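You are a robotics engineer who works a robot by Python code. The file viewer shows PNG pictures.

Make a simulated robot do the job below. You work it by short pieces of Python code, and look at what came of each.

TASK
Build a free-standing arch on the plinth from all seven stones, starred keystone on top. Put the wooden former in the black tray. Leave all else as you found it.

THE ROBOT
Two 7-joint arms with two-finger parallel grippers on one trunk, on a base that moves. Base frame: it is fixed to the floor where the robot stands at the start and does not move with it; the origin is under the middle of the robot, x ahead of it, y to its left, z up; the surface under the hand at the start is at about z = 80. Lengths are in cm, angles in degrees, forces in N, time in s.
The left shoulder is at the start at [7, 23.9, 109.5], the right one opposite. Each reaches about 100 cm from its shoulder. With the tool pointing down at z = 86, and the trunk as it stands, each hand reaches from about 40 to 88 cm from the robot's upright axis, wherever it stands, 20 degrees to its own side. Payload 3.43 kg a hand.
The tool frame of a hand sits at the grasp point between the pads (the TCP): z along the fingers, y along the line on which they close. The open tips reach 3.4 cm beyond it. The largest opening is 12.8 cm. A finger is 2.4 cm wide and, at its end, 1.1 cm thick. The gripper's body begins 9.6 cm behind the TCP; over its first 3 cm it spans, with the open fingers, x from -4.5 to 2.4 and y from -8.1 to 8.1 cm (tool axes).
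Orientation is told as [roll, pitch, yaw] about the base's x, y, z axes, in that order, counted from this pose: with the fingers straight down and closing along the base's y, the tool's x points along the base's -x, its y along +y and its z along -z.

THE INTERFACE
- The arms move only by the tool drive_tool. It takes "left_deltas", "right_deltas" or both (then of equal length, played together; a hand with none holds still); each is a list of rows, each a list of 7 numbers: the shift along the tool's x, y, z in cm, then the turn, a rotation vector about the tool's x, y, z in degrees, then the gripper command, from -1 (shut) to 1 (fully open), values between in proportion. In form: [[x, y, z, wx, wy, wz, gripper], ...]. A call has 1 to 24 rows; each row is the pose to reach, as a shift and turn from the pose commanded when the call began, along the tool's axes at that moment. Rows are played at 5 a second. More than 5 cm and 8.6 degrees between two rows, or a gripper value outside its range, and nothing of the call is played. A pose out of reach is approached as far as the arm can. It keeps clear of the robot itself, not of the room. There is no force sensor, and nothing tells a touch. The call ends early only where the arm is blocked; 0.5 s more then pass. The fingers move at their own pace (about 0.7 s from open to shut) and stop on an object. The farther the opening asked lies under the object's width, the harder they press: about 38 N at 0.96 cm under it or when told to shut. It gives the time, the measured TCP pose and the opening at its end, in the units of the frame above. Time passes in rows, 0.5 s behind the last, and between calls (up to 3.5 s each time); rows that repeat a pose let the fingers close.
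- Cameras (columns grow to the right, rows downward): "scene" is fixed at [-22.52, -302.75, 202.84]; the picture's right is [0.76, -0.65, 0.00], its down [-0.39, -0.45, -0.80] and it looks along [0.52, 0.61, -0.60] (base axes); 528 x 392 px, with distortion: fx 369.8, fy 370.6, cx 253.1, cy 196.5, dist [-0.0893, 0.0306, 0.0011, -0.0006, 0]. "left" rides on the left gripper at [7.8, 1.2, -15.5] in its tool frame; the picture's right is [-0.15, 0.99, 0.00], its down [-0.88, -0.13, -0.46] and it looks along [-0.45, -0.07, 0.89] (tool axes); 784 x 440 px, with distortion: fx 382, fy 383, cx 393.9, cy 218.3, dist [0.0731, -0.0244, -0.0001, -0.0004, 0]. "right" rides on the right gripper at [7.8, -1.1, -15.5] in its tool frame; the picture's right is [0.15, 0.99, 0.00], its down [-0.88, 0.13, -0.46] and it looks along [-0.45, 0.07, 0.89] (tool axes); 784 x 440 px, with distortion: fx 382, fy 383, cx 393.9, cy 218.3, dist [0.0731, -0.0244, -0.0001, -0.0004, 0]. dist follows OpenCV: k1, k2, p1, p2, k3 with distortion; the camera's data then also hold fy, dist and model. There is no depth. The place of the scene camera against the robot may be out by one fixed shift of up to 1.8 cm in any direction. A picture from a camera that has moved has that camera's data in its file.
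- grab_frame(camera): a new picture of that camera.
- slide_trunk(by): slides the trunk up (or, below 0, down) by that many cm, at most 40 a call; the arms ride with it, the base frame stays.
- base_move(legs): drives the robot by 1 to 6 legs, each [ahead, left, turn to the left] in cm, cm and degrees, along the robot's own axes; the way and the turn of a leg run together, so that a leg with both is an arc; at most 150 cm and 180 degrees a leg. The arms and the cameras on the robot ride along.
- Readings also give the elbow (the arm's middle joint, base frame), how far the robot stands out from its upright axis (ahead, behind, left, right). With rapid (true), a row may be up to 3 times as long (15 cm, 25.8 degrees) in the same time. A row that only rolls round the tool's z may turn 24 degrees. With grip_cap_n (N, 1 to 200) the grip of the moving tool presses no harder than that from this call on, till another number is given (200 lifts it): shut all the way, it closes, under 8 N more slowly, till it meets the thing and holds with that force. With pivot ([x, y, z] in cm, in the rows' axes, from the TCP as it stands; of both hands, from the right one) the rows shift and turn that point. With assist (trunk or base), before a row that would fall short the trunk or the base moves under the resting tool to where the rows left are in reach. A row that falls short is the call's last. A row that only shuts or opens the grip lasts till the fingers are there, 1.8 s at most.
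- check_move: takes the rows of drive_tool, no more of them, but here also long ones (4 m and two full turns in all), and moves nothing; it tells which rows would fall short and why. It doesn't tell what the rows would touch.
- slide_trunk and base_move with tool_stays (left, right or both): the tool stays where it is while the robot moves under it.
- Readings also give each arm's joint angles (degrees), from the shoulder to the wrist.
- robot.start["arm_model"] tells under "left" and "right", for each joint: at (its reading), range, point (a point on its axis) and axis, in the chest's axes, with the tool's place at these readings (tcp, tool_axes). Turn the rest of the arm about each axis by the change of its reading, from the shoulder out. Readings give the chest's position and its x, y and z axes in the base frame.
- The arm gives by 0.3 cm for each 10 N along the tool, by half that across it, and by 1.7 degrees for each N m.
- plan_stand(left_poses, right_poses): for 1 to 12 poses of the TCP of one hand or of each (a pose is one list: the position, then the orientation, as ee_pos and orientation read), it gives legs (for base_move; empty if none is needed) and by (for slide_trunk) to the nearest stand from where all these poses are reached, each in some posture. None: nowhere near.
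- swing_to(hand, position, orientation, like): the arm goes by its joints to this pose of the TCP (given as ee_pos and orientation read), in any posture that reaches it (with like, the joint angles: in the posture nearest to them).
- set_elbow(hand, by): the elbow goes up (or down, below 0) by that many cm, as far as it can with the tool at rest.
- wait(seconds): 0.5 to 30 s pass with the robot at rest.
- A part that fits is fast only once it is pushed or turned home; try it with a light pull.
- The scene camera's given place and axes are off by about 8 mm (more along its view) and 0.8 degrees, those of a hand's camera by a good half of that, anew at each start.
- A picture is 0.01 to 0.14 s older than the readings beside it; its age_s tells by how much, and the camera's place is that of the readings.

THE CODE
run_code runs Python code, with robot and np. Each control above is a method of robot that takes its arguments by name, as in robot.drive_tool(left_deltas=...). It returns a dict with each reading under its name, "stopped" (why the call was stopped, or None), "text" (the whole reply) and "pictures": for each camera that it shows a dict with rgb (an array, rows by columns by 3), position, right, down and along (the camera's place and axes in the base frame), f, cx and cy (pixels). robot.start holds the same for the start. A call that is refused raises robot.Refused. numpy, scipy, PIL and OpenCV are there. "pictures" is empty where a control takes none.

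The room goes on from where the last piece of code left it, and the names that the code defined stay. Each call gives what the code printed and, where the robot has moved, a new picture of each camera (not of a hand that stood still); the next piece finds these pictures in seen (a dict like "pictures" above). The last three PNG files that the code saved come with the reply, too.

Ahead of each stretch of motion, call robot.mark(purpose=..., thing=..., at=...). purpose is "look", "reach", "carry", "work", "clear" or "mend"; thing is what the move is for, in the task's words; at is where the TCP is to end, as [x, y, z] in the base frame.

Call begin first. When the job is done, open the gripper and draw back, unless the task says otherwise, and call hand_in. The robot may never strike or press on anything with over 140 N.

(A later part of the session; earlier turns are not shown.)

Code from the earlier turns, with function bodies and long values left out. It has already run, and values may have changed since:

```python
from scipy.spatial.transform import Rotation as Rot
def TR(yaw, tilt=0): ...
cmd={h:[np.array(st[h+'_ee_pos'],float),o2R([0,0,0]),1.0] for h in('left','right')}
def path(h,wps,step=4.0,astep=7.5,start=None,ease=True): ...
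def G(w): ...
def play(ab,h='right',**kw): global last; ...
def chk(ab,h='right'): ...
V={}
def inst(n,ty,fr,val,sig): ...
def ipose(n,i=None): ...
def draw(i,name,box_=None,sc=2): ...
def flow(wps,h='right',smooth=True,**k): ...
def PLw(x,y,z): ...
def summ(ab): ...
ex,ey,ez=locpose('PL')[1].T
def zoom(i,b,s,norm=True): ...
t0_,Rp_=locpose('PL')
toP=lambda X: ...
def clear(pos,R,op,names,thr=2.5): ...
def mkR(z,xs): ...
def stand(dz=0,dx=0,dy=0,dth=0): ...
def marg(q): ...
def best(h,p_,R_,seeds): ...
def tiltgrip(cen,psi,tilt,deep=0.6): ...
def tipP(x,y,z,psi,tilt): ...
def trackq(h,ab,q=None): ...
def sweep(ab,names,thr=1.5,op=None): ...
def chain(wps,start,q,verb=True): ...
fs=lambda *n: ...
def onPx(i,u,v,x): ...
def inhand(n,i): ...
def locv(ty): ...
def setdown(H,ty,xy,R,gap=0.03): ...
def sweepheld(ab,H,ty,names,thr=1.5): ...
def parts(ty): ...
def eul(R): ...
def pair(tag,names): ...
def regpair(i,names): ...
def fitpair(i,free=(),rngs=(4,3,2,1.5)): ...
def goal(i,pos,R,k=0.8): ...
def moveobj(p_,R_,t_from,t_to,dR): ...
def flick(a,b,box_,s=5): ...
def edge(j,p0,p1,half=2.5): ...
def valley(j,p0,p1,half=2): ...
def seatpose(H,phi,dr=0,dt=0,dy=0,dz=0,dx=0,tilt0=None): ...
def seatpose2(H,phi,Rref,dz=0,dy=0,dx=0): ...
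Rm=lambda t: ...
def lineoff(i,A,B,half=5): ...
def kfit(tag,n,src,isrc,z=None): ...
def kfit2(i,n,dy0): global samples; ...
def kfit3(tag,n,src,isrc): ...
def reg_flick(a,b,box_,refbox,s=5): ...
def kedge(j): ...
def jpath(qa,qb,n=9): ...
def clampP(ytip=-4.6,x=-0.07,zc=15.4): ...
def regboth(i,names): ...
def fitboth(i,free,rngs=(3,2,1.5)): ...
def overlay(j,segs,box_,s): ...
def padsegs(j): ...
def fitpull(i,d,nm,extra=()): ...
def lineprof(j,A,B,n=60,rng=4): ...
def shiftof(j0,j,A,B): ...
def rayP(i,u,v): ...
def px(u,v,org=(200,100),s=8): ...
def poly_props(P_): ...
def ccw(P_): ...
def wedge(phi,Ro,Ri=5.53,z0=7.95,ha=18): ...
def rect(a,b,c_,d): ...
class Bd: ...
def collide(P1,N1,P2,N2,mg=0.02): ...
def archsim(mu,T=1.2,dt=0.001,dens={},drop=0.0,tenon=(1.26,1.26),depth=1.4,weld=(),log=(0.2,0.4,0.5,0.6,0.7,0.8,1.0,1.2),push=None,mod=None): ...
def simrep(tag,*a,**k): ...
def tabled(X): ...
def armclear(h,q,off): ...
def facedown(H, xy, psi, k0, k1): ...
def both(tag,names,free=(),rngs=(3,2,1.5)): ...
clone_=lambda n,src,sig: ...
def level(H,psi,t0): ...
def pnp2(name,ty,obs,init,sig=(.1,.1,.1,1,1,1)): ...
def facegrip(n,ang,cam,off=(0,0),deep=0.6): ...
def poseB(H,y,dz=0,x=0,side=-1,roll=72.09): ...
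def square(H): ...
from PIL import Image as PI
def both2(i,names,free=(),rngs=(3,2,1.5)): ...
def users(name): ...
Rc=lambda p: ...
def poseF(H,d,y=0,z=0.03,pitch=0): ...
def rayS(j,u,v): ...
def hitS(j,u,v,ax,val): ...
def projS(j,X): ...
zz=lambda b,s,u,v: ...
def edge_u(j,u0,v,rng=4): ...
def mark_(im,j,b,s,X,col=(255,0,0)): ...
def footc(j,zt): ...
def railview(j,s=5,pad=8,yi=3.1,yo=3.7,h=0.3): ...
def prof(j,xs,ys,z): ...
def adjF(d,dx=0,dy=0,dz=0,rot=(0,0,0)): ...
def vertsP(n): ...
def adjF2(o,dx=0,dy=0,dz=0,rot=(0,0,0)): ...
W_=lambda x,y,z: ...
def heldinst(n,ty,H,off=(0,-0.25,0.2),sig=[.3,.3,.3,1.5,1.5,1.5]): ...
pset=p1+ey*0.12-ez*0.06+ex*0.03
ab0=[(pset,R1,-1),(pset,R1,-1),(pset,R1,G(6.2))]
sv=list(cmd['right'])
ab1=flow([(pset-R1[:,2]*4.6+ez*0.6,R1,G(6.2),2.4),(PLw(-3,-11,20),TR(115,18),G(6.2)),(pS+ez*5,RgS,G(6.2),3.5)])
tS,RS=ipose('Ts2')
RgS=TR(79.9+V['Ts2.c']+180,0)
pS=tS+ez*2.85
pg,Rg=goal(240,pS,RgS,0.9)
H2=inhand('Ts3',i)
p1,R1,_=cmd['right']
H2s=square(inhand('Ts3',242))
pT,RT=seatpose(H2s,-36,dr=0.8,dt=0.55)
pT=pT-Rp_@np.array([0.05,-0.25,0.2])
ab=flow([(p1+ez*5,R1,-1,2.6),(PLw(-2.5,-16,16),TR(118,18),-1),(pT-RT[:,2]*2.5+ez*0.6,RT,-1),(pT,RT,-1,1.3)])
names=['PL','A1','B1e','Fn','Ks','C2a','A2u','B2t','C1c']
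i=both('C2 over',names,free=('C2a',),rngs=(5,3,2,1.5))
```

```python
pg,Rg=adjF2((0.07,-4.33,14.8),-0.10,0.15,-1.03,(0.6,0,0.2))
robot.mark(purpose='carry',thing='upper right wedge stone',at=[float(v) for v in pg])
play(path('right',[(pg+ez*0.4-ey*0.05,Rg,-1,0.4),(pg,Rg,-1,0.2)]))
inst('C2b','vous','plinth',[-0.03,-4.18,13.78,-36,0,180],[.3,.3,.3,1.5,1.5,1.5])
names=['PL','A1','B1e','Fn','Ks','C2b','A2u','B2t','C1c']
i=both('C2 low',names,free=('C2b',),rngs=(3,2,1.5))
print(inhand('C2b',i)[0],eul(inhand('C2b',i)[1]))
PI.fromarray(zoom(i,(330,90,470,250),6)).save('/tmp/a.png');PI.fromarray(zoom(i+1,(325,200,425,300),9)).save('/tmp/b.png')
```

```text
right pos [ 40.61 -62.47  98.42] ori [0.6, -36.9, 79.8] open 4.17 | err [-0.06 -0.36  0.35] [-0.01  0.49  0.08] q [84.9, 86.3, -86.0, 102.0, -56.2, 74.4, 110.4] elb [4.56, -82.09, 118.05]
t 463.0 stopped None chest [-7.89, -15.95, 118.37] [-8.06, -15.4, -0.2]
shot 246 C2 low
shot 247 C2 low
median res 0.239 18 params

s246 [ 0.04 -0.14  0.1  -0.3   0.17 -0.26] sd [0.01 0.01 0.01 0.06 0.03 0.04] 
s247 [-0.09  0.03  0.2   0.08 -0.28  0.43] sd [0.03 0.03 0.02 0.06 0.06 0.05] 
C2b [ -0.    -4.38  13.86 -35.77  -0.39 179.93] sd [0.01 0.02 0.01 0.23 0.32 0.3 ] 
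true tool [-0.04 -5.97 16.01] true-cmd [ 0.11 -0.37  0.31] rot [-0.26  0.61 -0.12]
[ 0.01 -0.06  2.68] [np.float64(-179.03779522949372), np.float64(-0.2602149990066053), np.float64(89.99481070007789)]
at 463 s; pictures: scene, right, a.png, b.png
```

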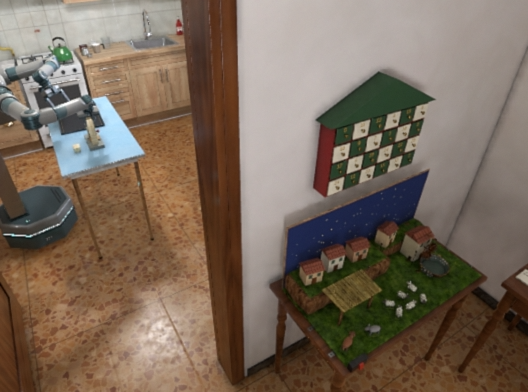

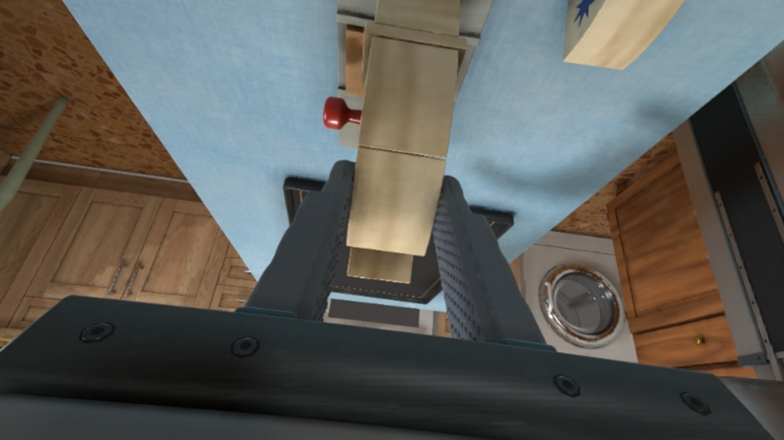

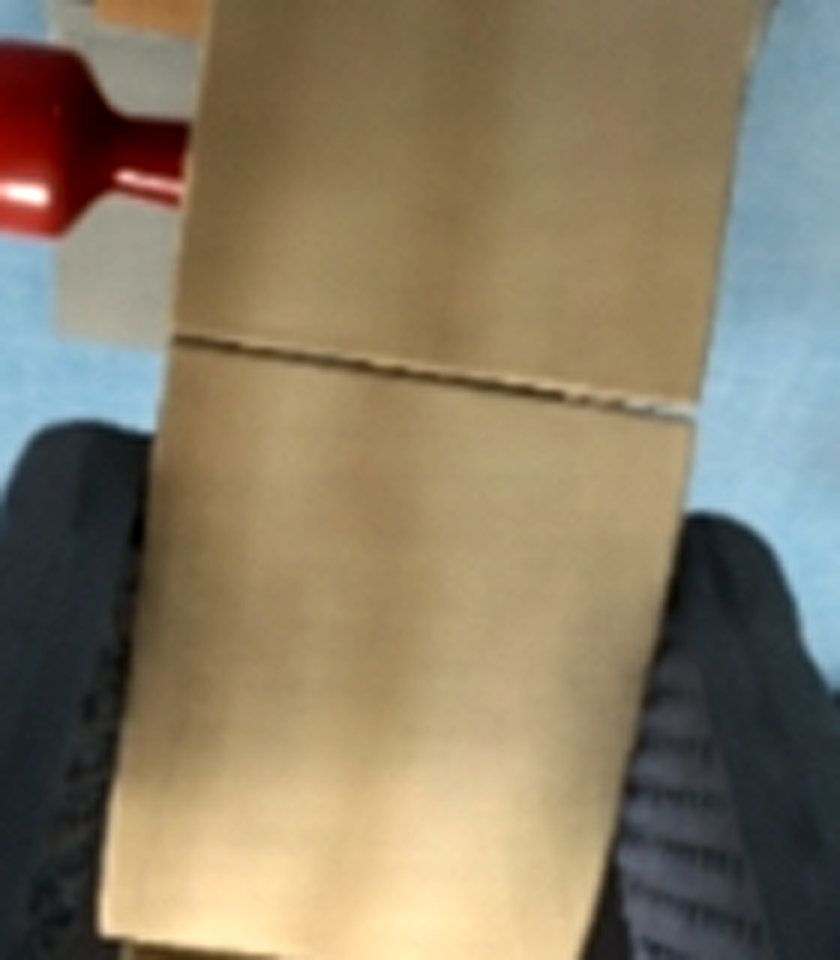

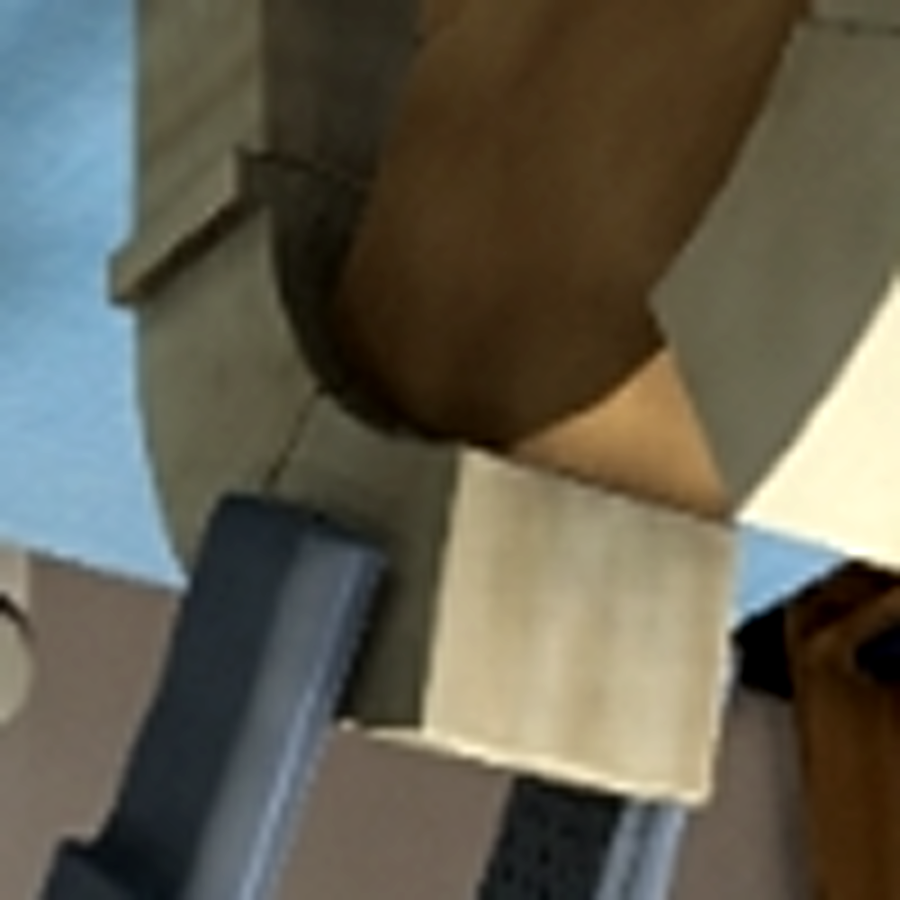

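```python
p1,R1,_=cmd['right'];pset=p1+ey*0.07-ez*0.10
ab0=[(pset,R1,-1),(pset,R1,-1),(pset,R1,G(6.2))]
tS,RS=ipose('Ks');RgS=TR(79.9+V['Ks.c'],0);pS=tS+ez*3.1
sv=list(cmd['right']);cmd['right']=list(ab0[-1])
ab1=flow([(pset-R1[:,2]*4.2,R1,G(6.2),2.2),(PLw(-7,-10,19),TR(80,20),G(6.2),3.5),(PLw(-12,-7.8,13),TR(80,4),G(6.2),3.5),(pS+ez*5,RgS,G(6.2),3)])
cmd['right']=sv
inst('C2c','vous','plinth',[-0.02,-4.17,13.70,-36,0,180],[.15,.15,.15,1,1,1])
sweep(ab1,['A1','B1e','A2u','B2t','Fn','PL','Ks','C2c','C1c'],2);summ(ab1)
print(clear(pS,RgS,6,['A1','B1e','A2u','B2t','Fn','PL','C2c','C1c'],4))
```

```text
clearances {'fing/B2t': (0.93, 0), 'fing/Fn': (1.01, 0), 'fing/C2c': (0.87, 0)}
n 12 end q [ 81.  90. -90. 134. -96.  84. 144.] maxerr 0.0 elbow end [  2. -82. 118.] lowest [  2. -82. 118.]
{'fing/table': 1.59, 'fing/PL': 3.47, 'body/B2t': 2.36, 'body/Fn': 3.02, 'body/C2c': 2.38, 'body/C1c': 3.59}
at 463 s; pictures: none, as the robot has not moved
```

```python
robot.mark(purpose='carry',thing='upper right wedge stone',at=[float(v) for v in pset])
play(ab0)
robot.mark(purpose='reach',thing='starred keystone',at=[float(v) for v in pS])
play(ab1)
clone_('Ks2','Ks',[.2,.2,.05,.5,.5,2]);clone_('Fo','Fm',[.1,.1,.02,.1,.1,1])
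names=['PL','A1','B1e','Fo','Ks2','A2u','B2t','C1c','C2c']
i=both('above Ks',names,free=('Ks2','C2c','Fo'),rngs=(4,3,2,1.5))
draw(i,'/tmp/a.png',(50,50,530,340),2);draw(i+1,'/tmp/b.png',(320,120,520,310),5)
```

```text
right pos [ 40.74 -62.35  98.12] ori [0.1, -36.8, 80.2] open 6.17 | err [ 0.06 -0.31  0.15] [-0.18  0.11  0.18] q [84.6, 86.5, -86.1, 102.7, -56.7, 73.7, 110.5] elb [4.66, -82.33, 118.03]
t 463.8 stopped None chest [-7.84, -15.93, 118.36] [-8.05, -15.39, -0.1]
right pos [ 28.15 -61.61  90.29] ori [0.3, -0.3, 80.6] open 6.17 | err [ 0.   -0.29  0.28] [0.35 0.25 0.3 ] q [77.5, 90.5, -85.4, 134.5, -95.3, 84.3, 143.6] elb [1.33, -82.41, 117.59]
t 466.7 stopped None chest [-7.89, -15.84, 118.2] [-8.06, -15.4, -0.2]
shot 248 above Ks
shot 249 above Ks
median res 0.194 30 params

s248 [ 0.08 -0.19 -0.03  0.38 -0.21  0.08] sd [0.01 0.01 0.01 0.04 0.05 0.05] 
s249 [-0.09  0.01  0.19  0.1  -0.29  0.45] sd [0.03 0.03 0.02 0.06 0.06 0.05] 
Ks2 [-12.59  -7.02  -0.46   0.26  -0.08   0.54] sd [0.01 0.02 0.02 0.23 0.3  0.17] 
C2c [ -0.07  -4.25  13.82 -37.56   0.22 180.26] sd [0.02 0.03 0.02 0.55 0.55 0.44] 
Fo [0.21 0.04 0.07 0.09 0.12 0.96] sd [0.02 0.02 0.01 0.08 0.09 0.32] 
true tool [-12.57  -7.38   7.99] true-cmd [ 0.04 -0.35  0.35] rot [0.65 0.16 0.42]
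at 467 s; pictures: scene, right, a.png, b.png
```

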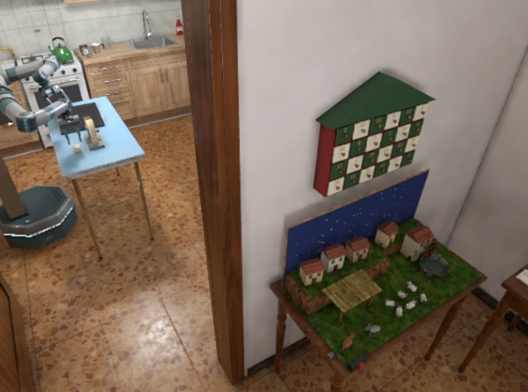

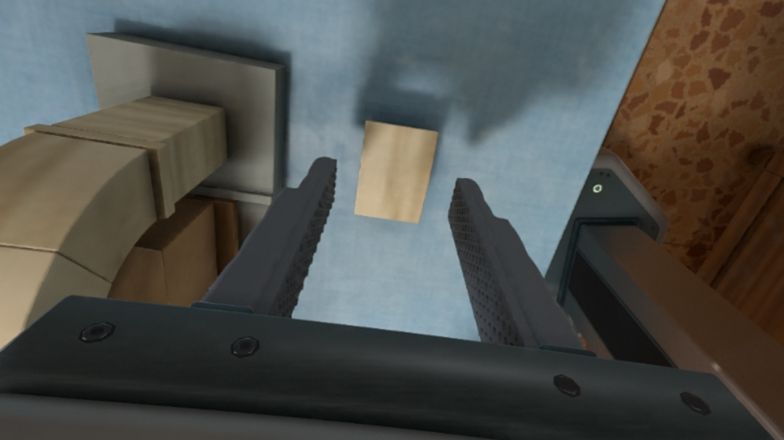

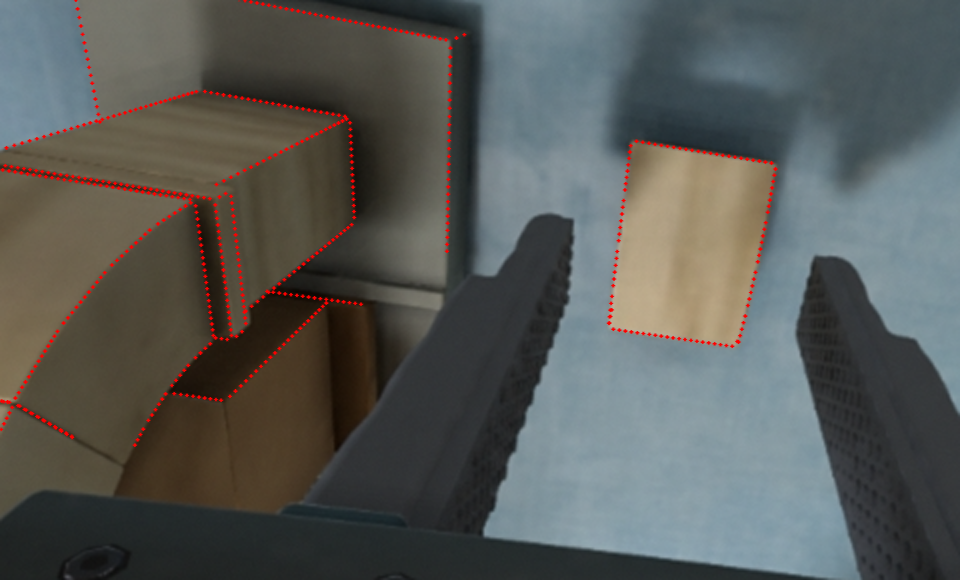

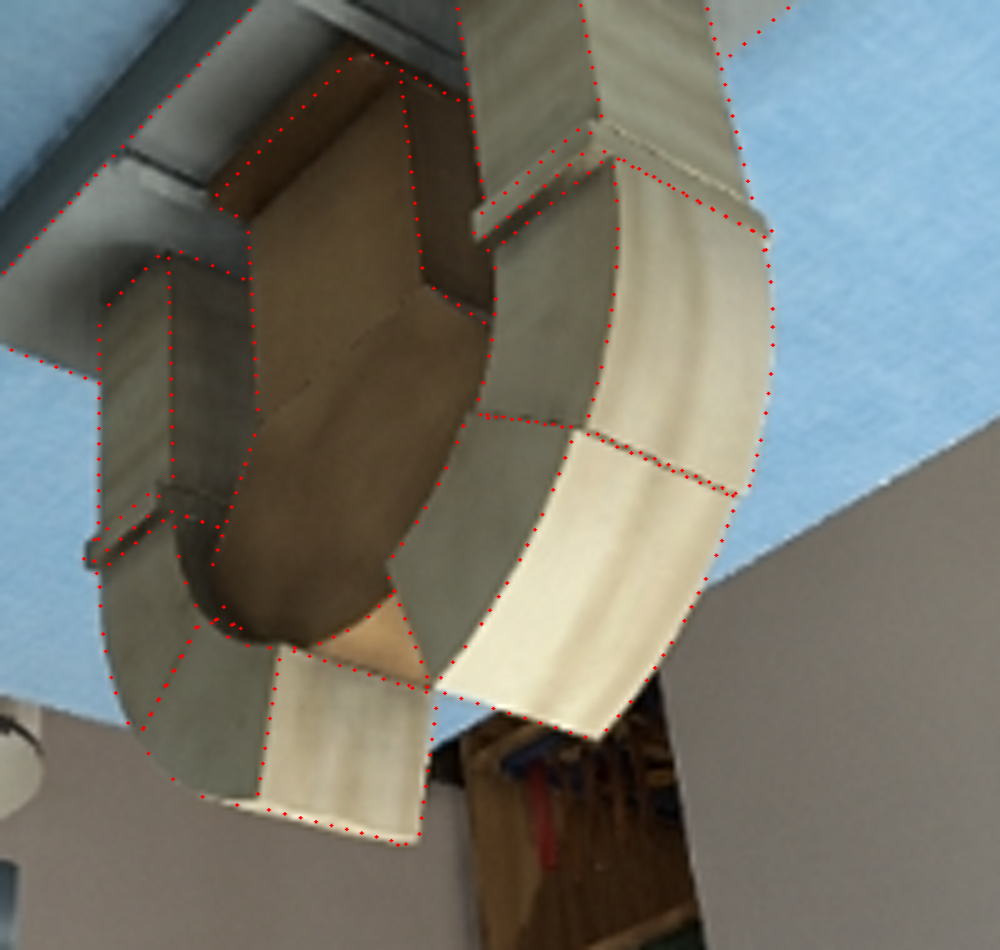

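```python
tS,RS=ipose('Ks2');RgS=TR(79.9+V['Ks2.c'],0);pS=tS+ez*3.2
pg,Rg=goal(248,pS,RgS,0.9)
robot.mark(purpose='reach',thing='starred keystone',at=[float(v) for v in pg])
ab=flow([(pg+ez*1.0,Rg,G(5.7),2.2),(pg,Rg,G(5.3),1.0)])+[(pg,Rg,-1)]
play(ab,grip_cap_n=30)
clone_('Ks3','Ks2',[.2,.2,.05,.3,.3,2])
names=['PL','A1','B1e','Fo','Ks3','A2u','B2t','C1c','C2c']
i=both('Ks gripped',names,free=('Ks3',),rngs=(3,2,1.5))
HK=inhand('Ks3',i);print(HK[0],eul(HK[1]));HKs=square(HK)
draw(i,'/tmp/a.png',(50,50,530,340),2)
pT,RT=seatpose2(HKs,0,TR(79.9,0),dz=1.6);print(toP(pT),RT[:,2]@Rp_,RT[:,0]@Rp_)
p1,R1,_=cmd['right']
ab=flow([(p1+ez*6,R1,-1,3),(PLw(-10,-5.5,19),RT,-1),(PLw(-5,-2,23.3),RT,-1),(pT+ez*2.8,RT,-1,3),(pT,RT,-1,1.3)])
sweep(ab,['A1','B1e','A2u','B2t','Fo','PL','C2c','C1c'],2.5,op=4.2);sweepheld(ab,HKs,'key',['A1','B1e','A2u','B2t','Fo','PL','C2c','C1c'],2);summ(ab);chk(ab)
print(toP(cmd['left'][0]))
```

```text
right pos [ 28.07 -61.39  85.  ] ori [0.2, 0.6, 80.6] open 4.19 | err [-0.12 -0.39  0.2 ] [0.04 0.34 0.54] q [71.6, 88.4, -89.4, 133.5, -103.3, 78.1, 146.0] elb [2.94, -82.33, 116.59]
t 468.8 stopped None chest [-7.88, -15.86, 118.19] [-8.06, -15.4, -0.2]
shot 250 Ks gripped
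shot 251 Ks gripped
median res 0.224 18 params

s250 [-0.03 -0.12 -0.01  0.22 -0.37  0.1 ] sd [0.01 0.01 0.01 0.05 0.04 0.05] 
s251 [-0.09  0.01  0.19  0.09 -0.27  0.48] sd [0.03 0.03 0.02 0.06 0.06 0.05] 
Ks3 [-12.6   -7.05  -0.45   0.36  -0.06   0.49] sd [0.01 0.01 0.02 0.18 0.24 0.14] 
true tool [-12.63  -7.05   2.6 ] true-cmd [-0.01 -0.34  0.17] rot [ 0.34 -0.06  0.6 ]
[-0.01 -0.02  3.05] [np.float64(-179.39591013596882), np.float64(-0.141509147148926), np.float64(-89.71564889510432)]
[-0.    0.02 19.75] [ 0.   -0.01 -1.  ] [ 0.   -1.    0.01]
clearances {'fing/table': (1.96, 0), 'body/B2t': (2.39, 0), 'body/C2c': (2.2, 2), 'fing/C2c': (1.5, 13), 'fing/C1c': (1.35, 13)}
held clearances {'C2c': (0.53, 13), 'C1c': (0.4, 13), 'Fo': (1.57, 13)}
n 14 end q [ 89.  69. -76. 116. -85. 102. 147.] maxerr 0.0 elbow end [ 17. -78. 119.] lowest [  3. -82. 117.]
every row is in reach
[-13.  15.  22.]
at 469 s; pictures: scene, right, a.png
```

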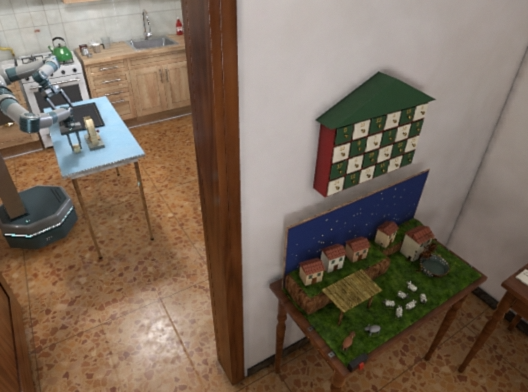

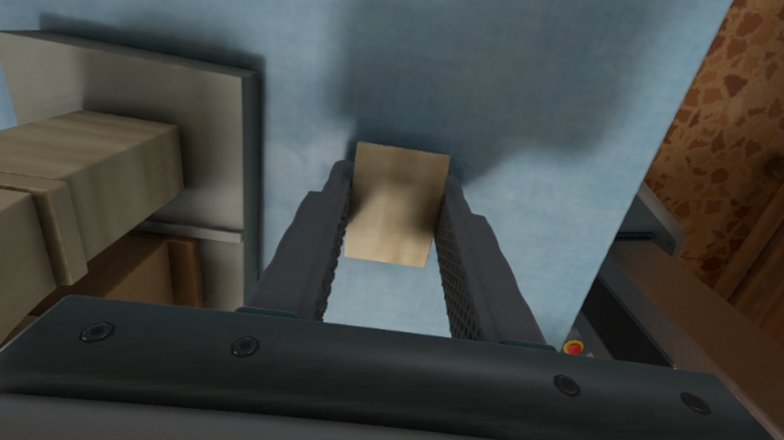

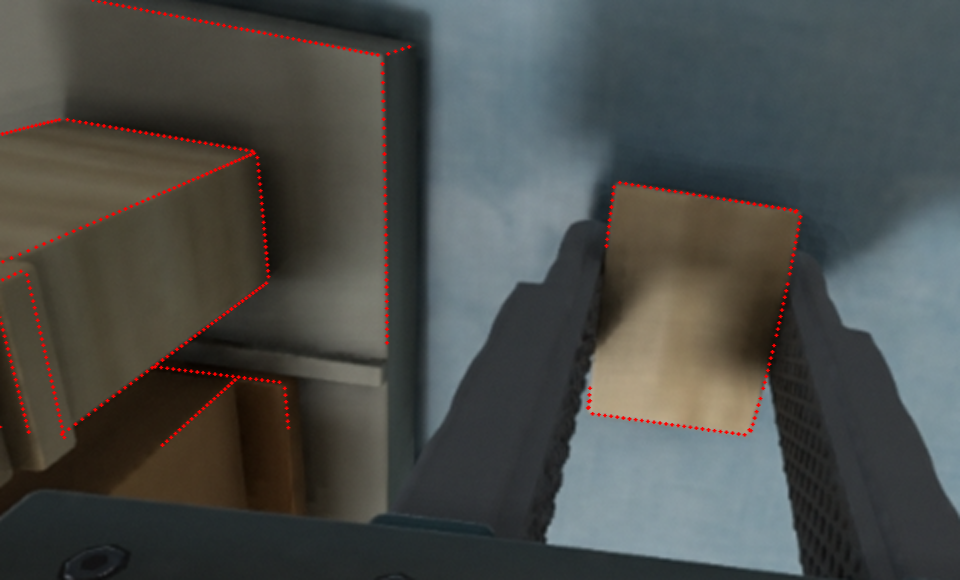

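```python
V['Ks3.a']=0.0;HKs=square(inhand('Ks3',250))
pT,RT=seatpose2(HKs,0,TR(79.9,0),dz=1.7,dy=-0.05,dx=-0.04);pT=pT-Rp_@np.array([0.05,-0.3,0.22]);RT=Rot.from_rotvec(-np.radians([0.2,0.2,0.1])@Rp_.T).as_matrix()@RT
ab=flow([(p1+ez*6,R1,-1,3),(PLw(-10,-5.5,19),RT,-1),(PLw(-5,-2,23.3),RT,-1),(pT+ez*2.8,RT,-1,3),(pT,RT,-1,1.3)])
robot.mark(purpose='carry',thing='starred keystone',at=[float(v) for v in pT-ez*1.5])
play(ab)
heldinst('Ka','key',HKs,(0.05,-0.3,0.22));clone_('C2d','C2c',[.15,.15,.15,1,1,1]);clone_('C1d','C1c',[.15,.15,.15,1,1,1])
names=['PL','A1','B1e','Fo','Ka','A2u','B2t','C1d','C2d']
i=both('K over 3',names,free=('Ka','C2d','C1d'),rngs=(5,3,2,1.5))
print(inhand('Ka',i)[0],eul(inhand('Ka',i)[1]))
draw(i,'/tmp/a.png',(250,0,530,340),3);draw(i+1,'/tmp/b.png',(320,150,520,340),5)
```

```text
right pos [ 41.64 -56.51 102.24] ori [0.1, 0.5, 80.0] open 4.19 | err [-0.11 -0.16  0.23] [-0.    0.31  0.22] q [89.3, 69.0, -75.6, 116.9, -84.4, 102.8, 148.4] elb [16.95, -78.07, 118.5]
t 471.9 stopped None chest [-7.7, -15.95, 118.0] [-8.06, -15.4, -0.2]
shot 252 K over 3
shot 253 K over 3
median res 0.229 30 params

s252 [ 0.03 -0.26  0.01  0.49 -0.18  0.08] sd [0.02 0.02 0.02 0.08 0.05 0.08] 
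s253 [-0.12  0.02  0.25  0.14 -0.28  0.47] sd [0.03 0.03 0.03 0.06 0.07 0.06] 
Ka [-0.02 -0.06 16.81  0.95  0.25 -0.23] sd [0.02 0.02 0.02 0.3  0.41 0.16] 
C2d [ -0.06  -4.3   13.77 -37.25  -0.16 180.36] sd [0.01 0.01 0.03 0.21 0.45 0.26] 
C1d [ -0.12   4.13  13.77 -34.73  -0.23   0.62] sd [0.02 0.02 0.02 0.51 0.4  0.41] 
true tool [-0.05 -0.13 19.96] true-cmd [ 0.04 -0.38  0.32] rot [0.49 0.14 0.33]
[-0.06 -0.02  3.15] [np.float64(-179.0991551785991), np.float64(-0.30656481611811276), np.float64(-89.536390403873)]
at 472 s; pictures: scene, right, a.png, b.png
```

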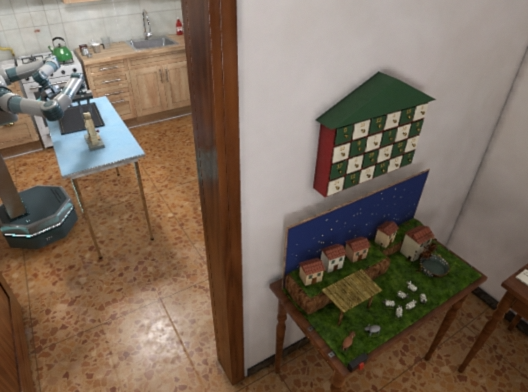

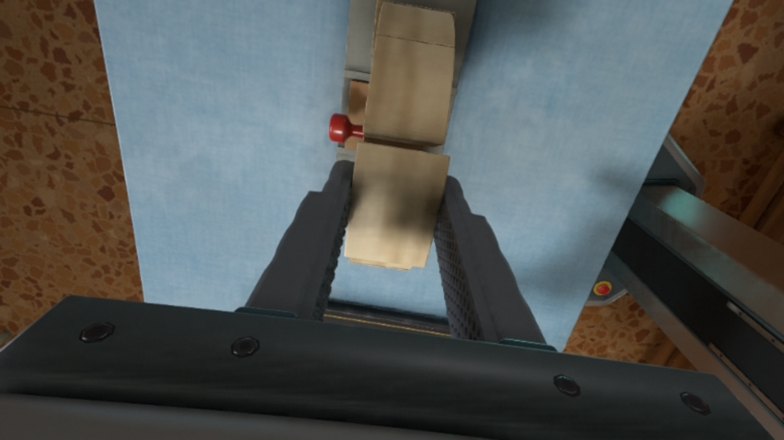

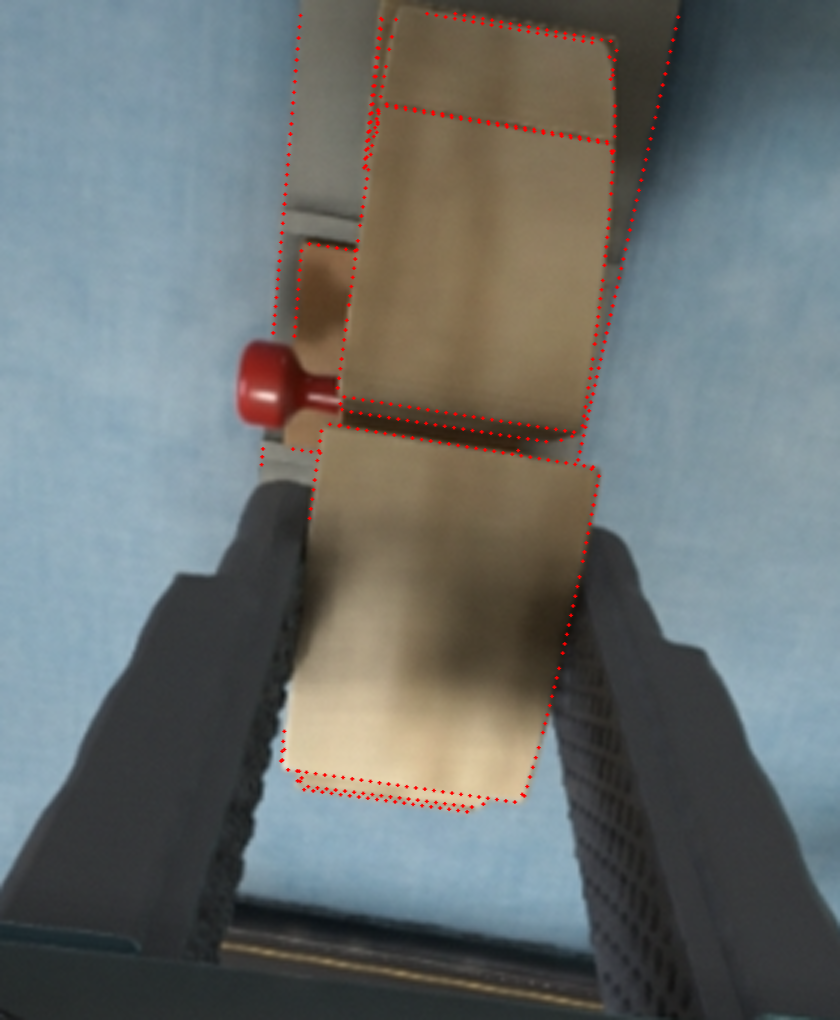

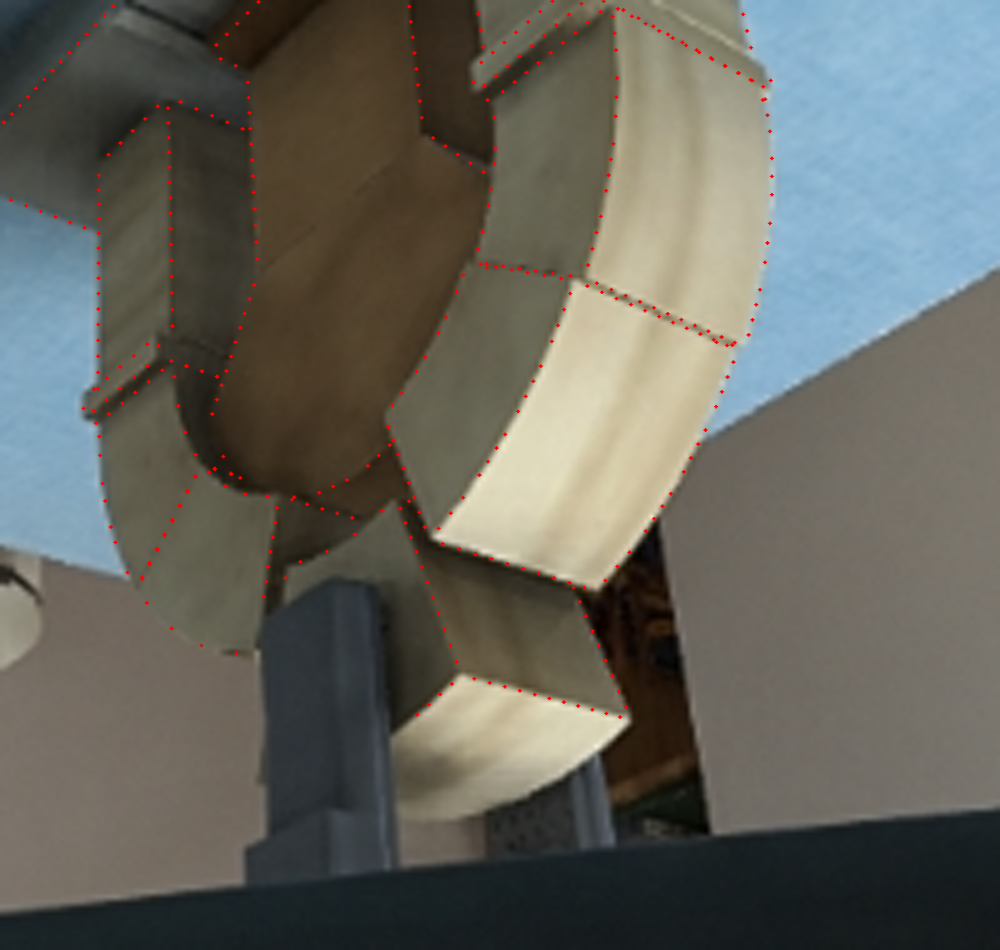

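```python
pg,Rg=adjF2((0,-0.06,16.8),-0.04,-0.02,-1.25,(-0.2,0,0.3))
robot.mark(purpose='carry',thing='starred keystone',at=[float(v) for v in pg-ez*0.3])
play(path('right',[(pg,Rg,-1,0.42)]))
inst('Kb','key','plinth',[-0.06,-0.08,15.56,0.7,0,0],[.3,.3,.3,1.5,1.5,1.5])
names=['PL','A1','B1e','Fo','Kb','A2u','B2t','C1d','C2d']
i=both('K low 3',names,free=('Kb',),rngs=(3,2,1.5))
PI.fromarray(zoom(i,(330,90,470,190),8)).save('/tmp/a.png');PI.fromarray(zoom(i+1,(350,215,460,315),9)).save('/tmp/b.png')
```

```text
right pos [ 41.58 -56.73 101.  ] ori [0.1, 0.4, 80.4] open 4.19 | err [-0.13 -0.38  0.25] [0.29 0.25 0.32] q [87.9, 69.6, -75.9, 117.2, -85.5, 101.4, 147.4] elb [16.52, -78.44, 118.06]
t 473.0 stopped None chest [-7.71, -15.93, 118.0] [-8.06, -15.4, -0.2]
shot 254 K low 3
shot 255 K low 3
median res 0.235 18 params

s254 [ 0.07 -0.31  0.1   0.37 -0.16 -0.01] sd [0.01 0.01 0.01 0.05 0.04 0.06] 
s255 [-0.12  0.01  0.26  0.15 -0.3   0.49] sd [0.03 0.03 0.02 0.06 0.06 0.06] 
Kb [-0.08 -0.23 15.57  0.88  0.07  0.27] sd [0.02 0.02 0.02 0.29 0.4  0.14] 
true tool [-0.11 -0.29 18.7 ] true-cmd [ 0.02 -0.54  0.32] rot [0.68 0.25 0.48]
at 473 s; pictures: scene, right, a.png, b.png
```

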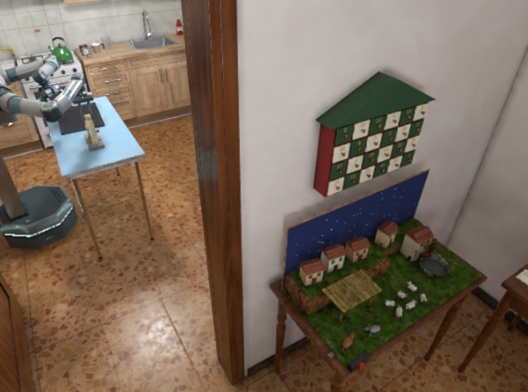

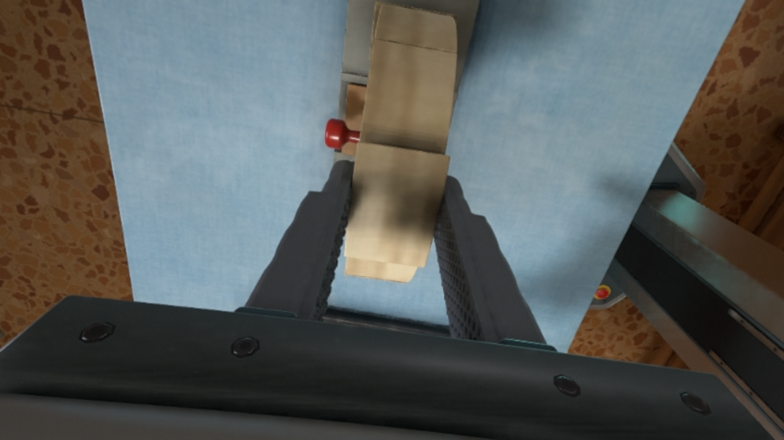

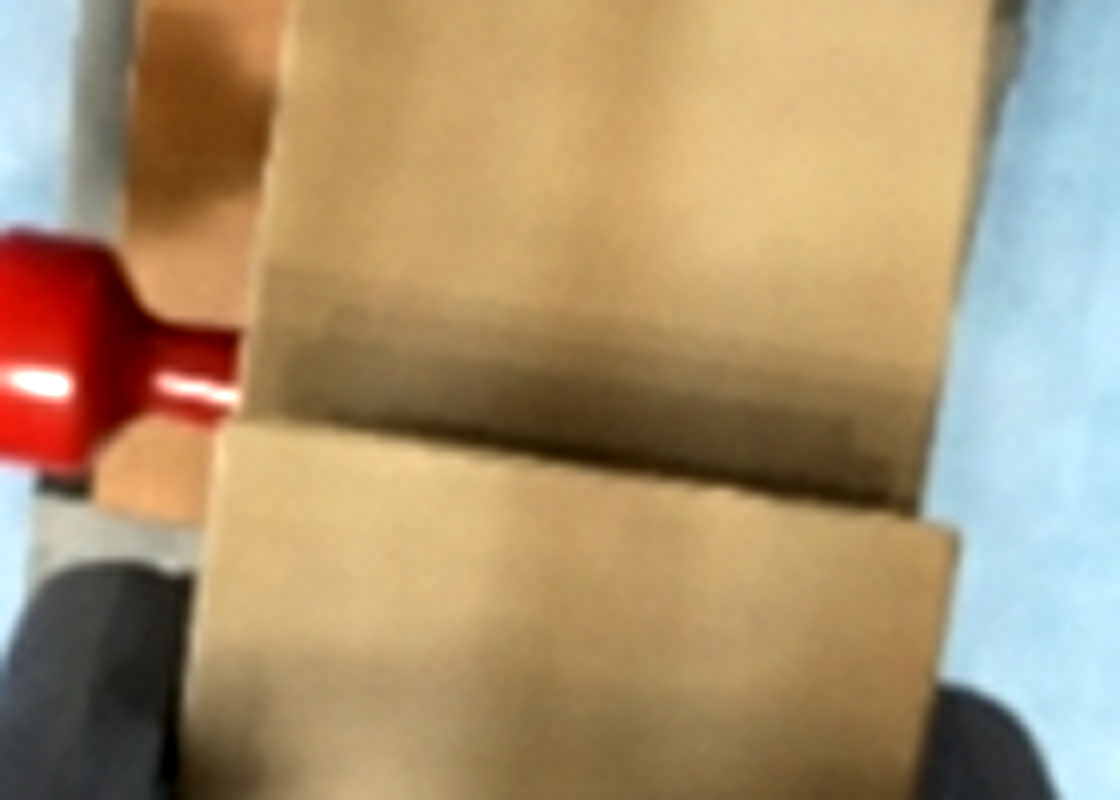

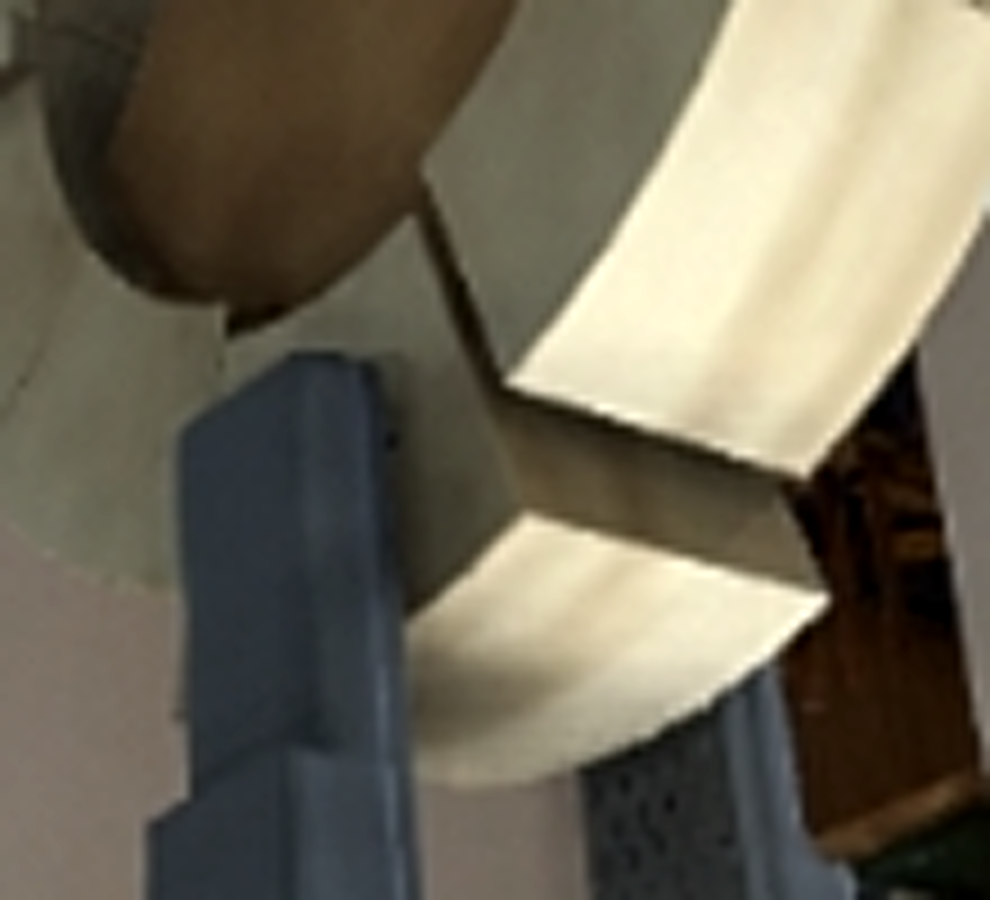

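```python
PI.fromarray(flick(253,255,(325,160,485,320),4)).save('/tmp/a.png')
b=(350,215)
for nm,u,v in(('C1 in',422,166),('C1 out',503,382),('K in+',413,214),('K out+',524,516),('K in-',228,339),('C2 in',222,302)):
    X=hitS(255,*zz(b,9,u,v),0,-2.09-0.08);print(nm,X,'n+',round(X[1]*0.951-(X[2]-7.95)*0.309,3),'n-',round(-X[1]*0.951-(X[2]-7.95)*0.309,3))
draw(255,'/tmp/b.png',(350,215,460,315),9)
```

```text
C1 in [-2.17  1.63 13.22] n+ -0.075 n- -3.182
C1 out [-2.17  2.56 16.22] n+ -0.124 n- -4.989
K in+ [-2.17  1.42 13.71] n+ -0.428 n- -3.129
K out+ [-2.17  2.66 17.74] n+ -0.493 n- -5.557
K in- [-2.17 -1.91 13.68] n+ -3.582 n- 0.042
C2 in [-2.17 -1.98 13.17] n+ -3.496 n- 0.271
at 473 s; pictures: a.png, b.png
```

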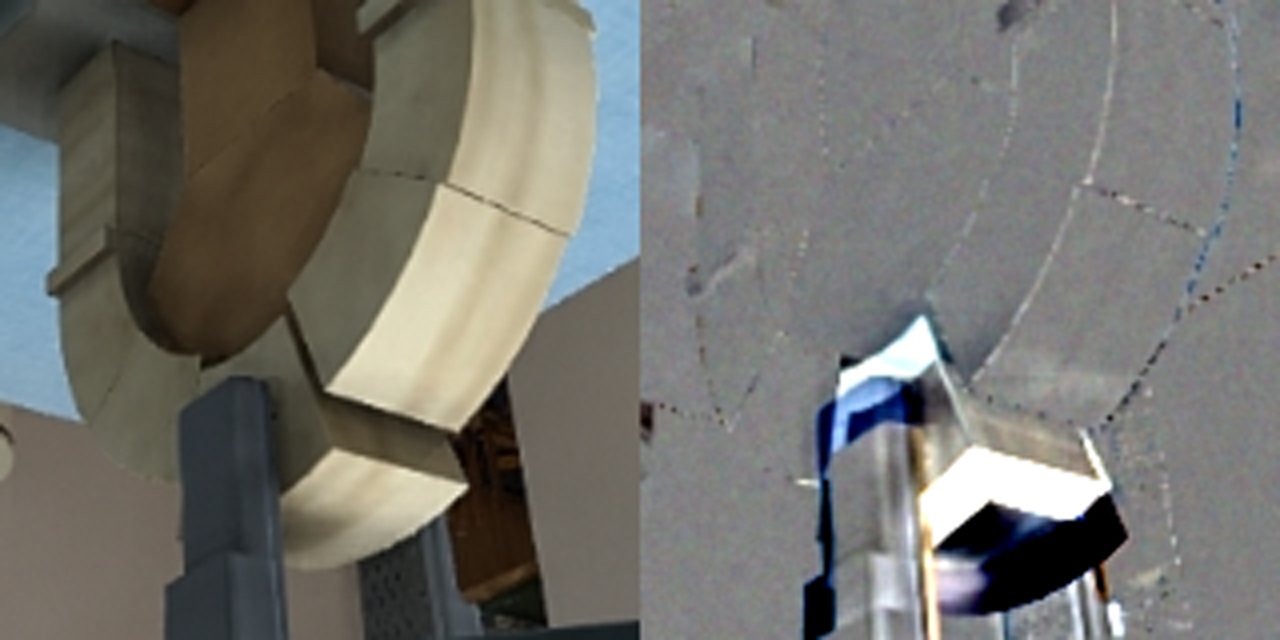

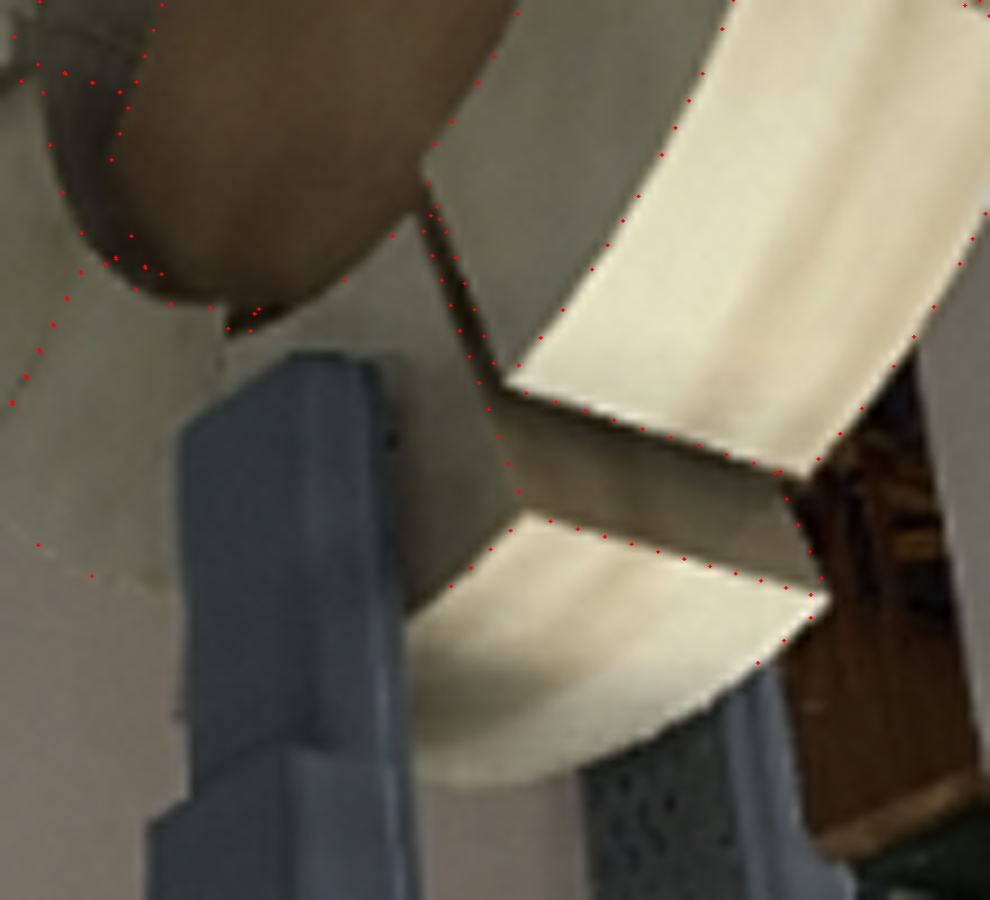

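```python
pg,Rg=adjF2((0,-0.2,15.57),0.0,0.17,-0.28,(-0.1,0,0))
robot.mark(purpose='carry',thing='starred keystone',at=[float(v) for v in pg])
p1=cmd['right'][0]
play([(pg+ez*0.24,Rg,-1),(pg+ez*0.12,Rg,-1),(pg,Rg,-1)])
inst('Kc','key','plinth',[-0.08,-0.08,15.3,0.7,0,0],[.3,.3,.3,1.5,1.5,1.5])
names=['PL','A1','B1e','Fo','Kc','A2u','B2t','C1d','C2d']
i=both('K lower 3',names,free=('Kc',),rngs=(3,2,1.5))
PI.fromarray(flick(255,i+1,(325,160,485,320),4)).save('/tmp/a.png');PI.fromarray(zoom(i+1,(350,215,460,315),9)).save('/tmp/b.png')
```

```text
right pos [ 41.54 -56.74 100.69] ori [0.0, 0.4, 80.4] open 4.19 | err [-0.2  -0.56  0.22] [0.37 0.14 0.32] q [87.6, 69.4, -76.1, 117.4, -85.8, 101.1, 147.8] elb [16.78, -78.5, 117.94]
t 474.0 stopped None chest [-7.71, -15.95, 118.0] [-8.06, -15.4, -0.2]
shot 256 K lower 3
shot 257 K lower 3
median res 0.258 18 params

s256 [-0.01 -0.31  0.12  0.92 -0.25  0.01] sd [0.01 0.01 0.01 0.06 0.04 0.07] 
s257 [-0.14 -0.    0.26  0.19 -0.32  0.52] sd [0.03 0.03 0.02 0.06 0.06 0.06] 
Kc [-0.07 -0.08 15.18  1.39 -0.37  0.06] sd [0.02 0.02 0.02 0.3  0.42 0.15] 
true tool [-0.11 -0.17 18.32] true-cmd [ 0.02 -0.59  0.22] rot [1.23 0.23 0.36]
at 474 s; pictures: scene, right, a.png, b.png
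```

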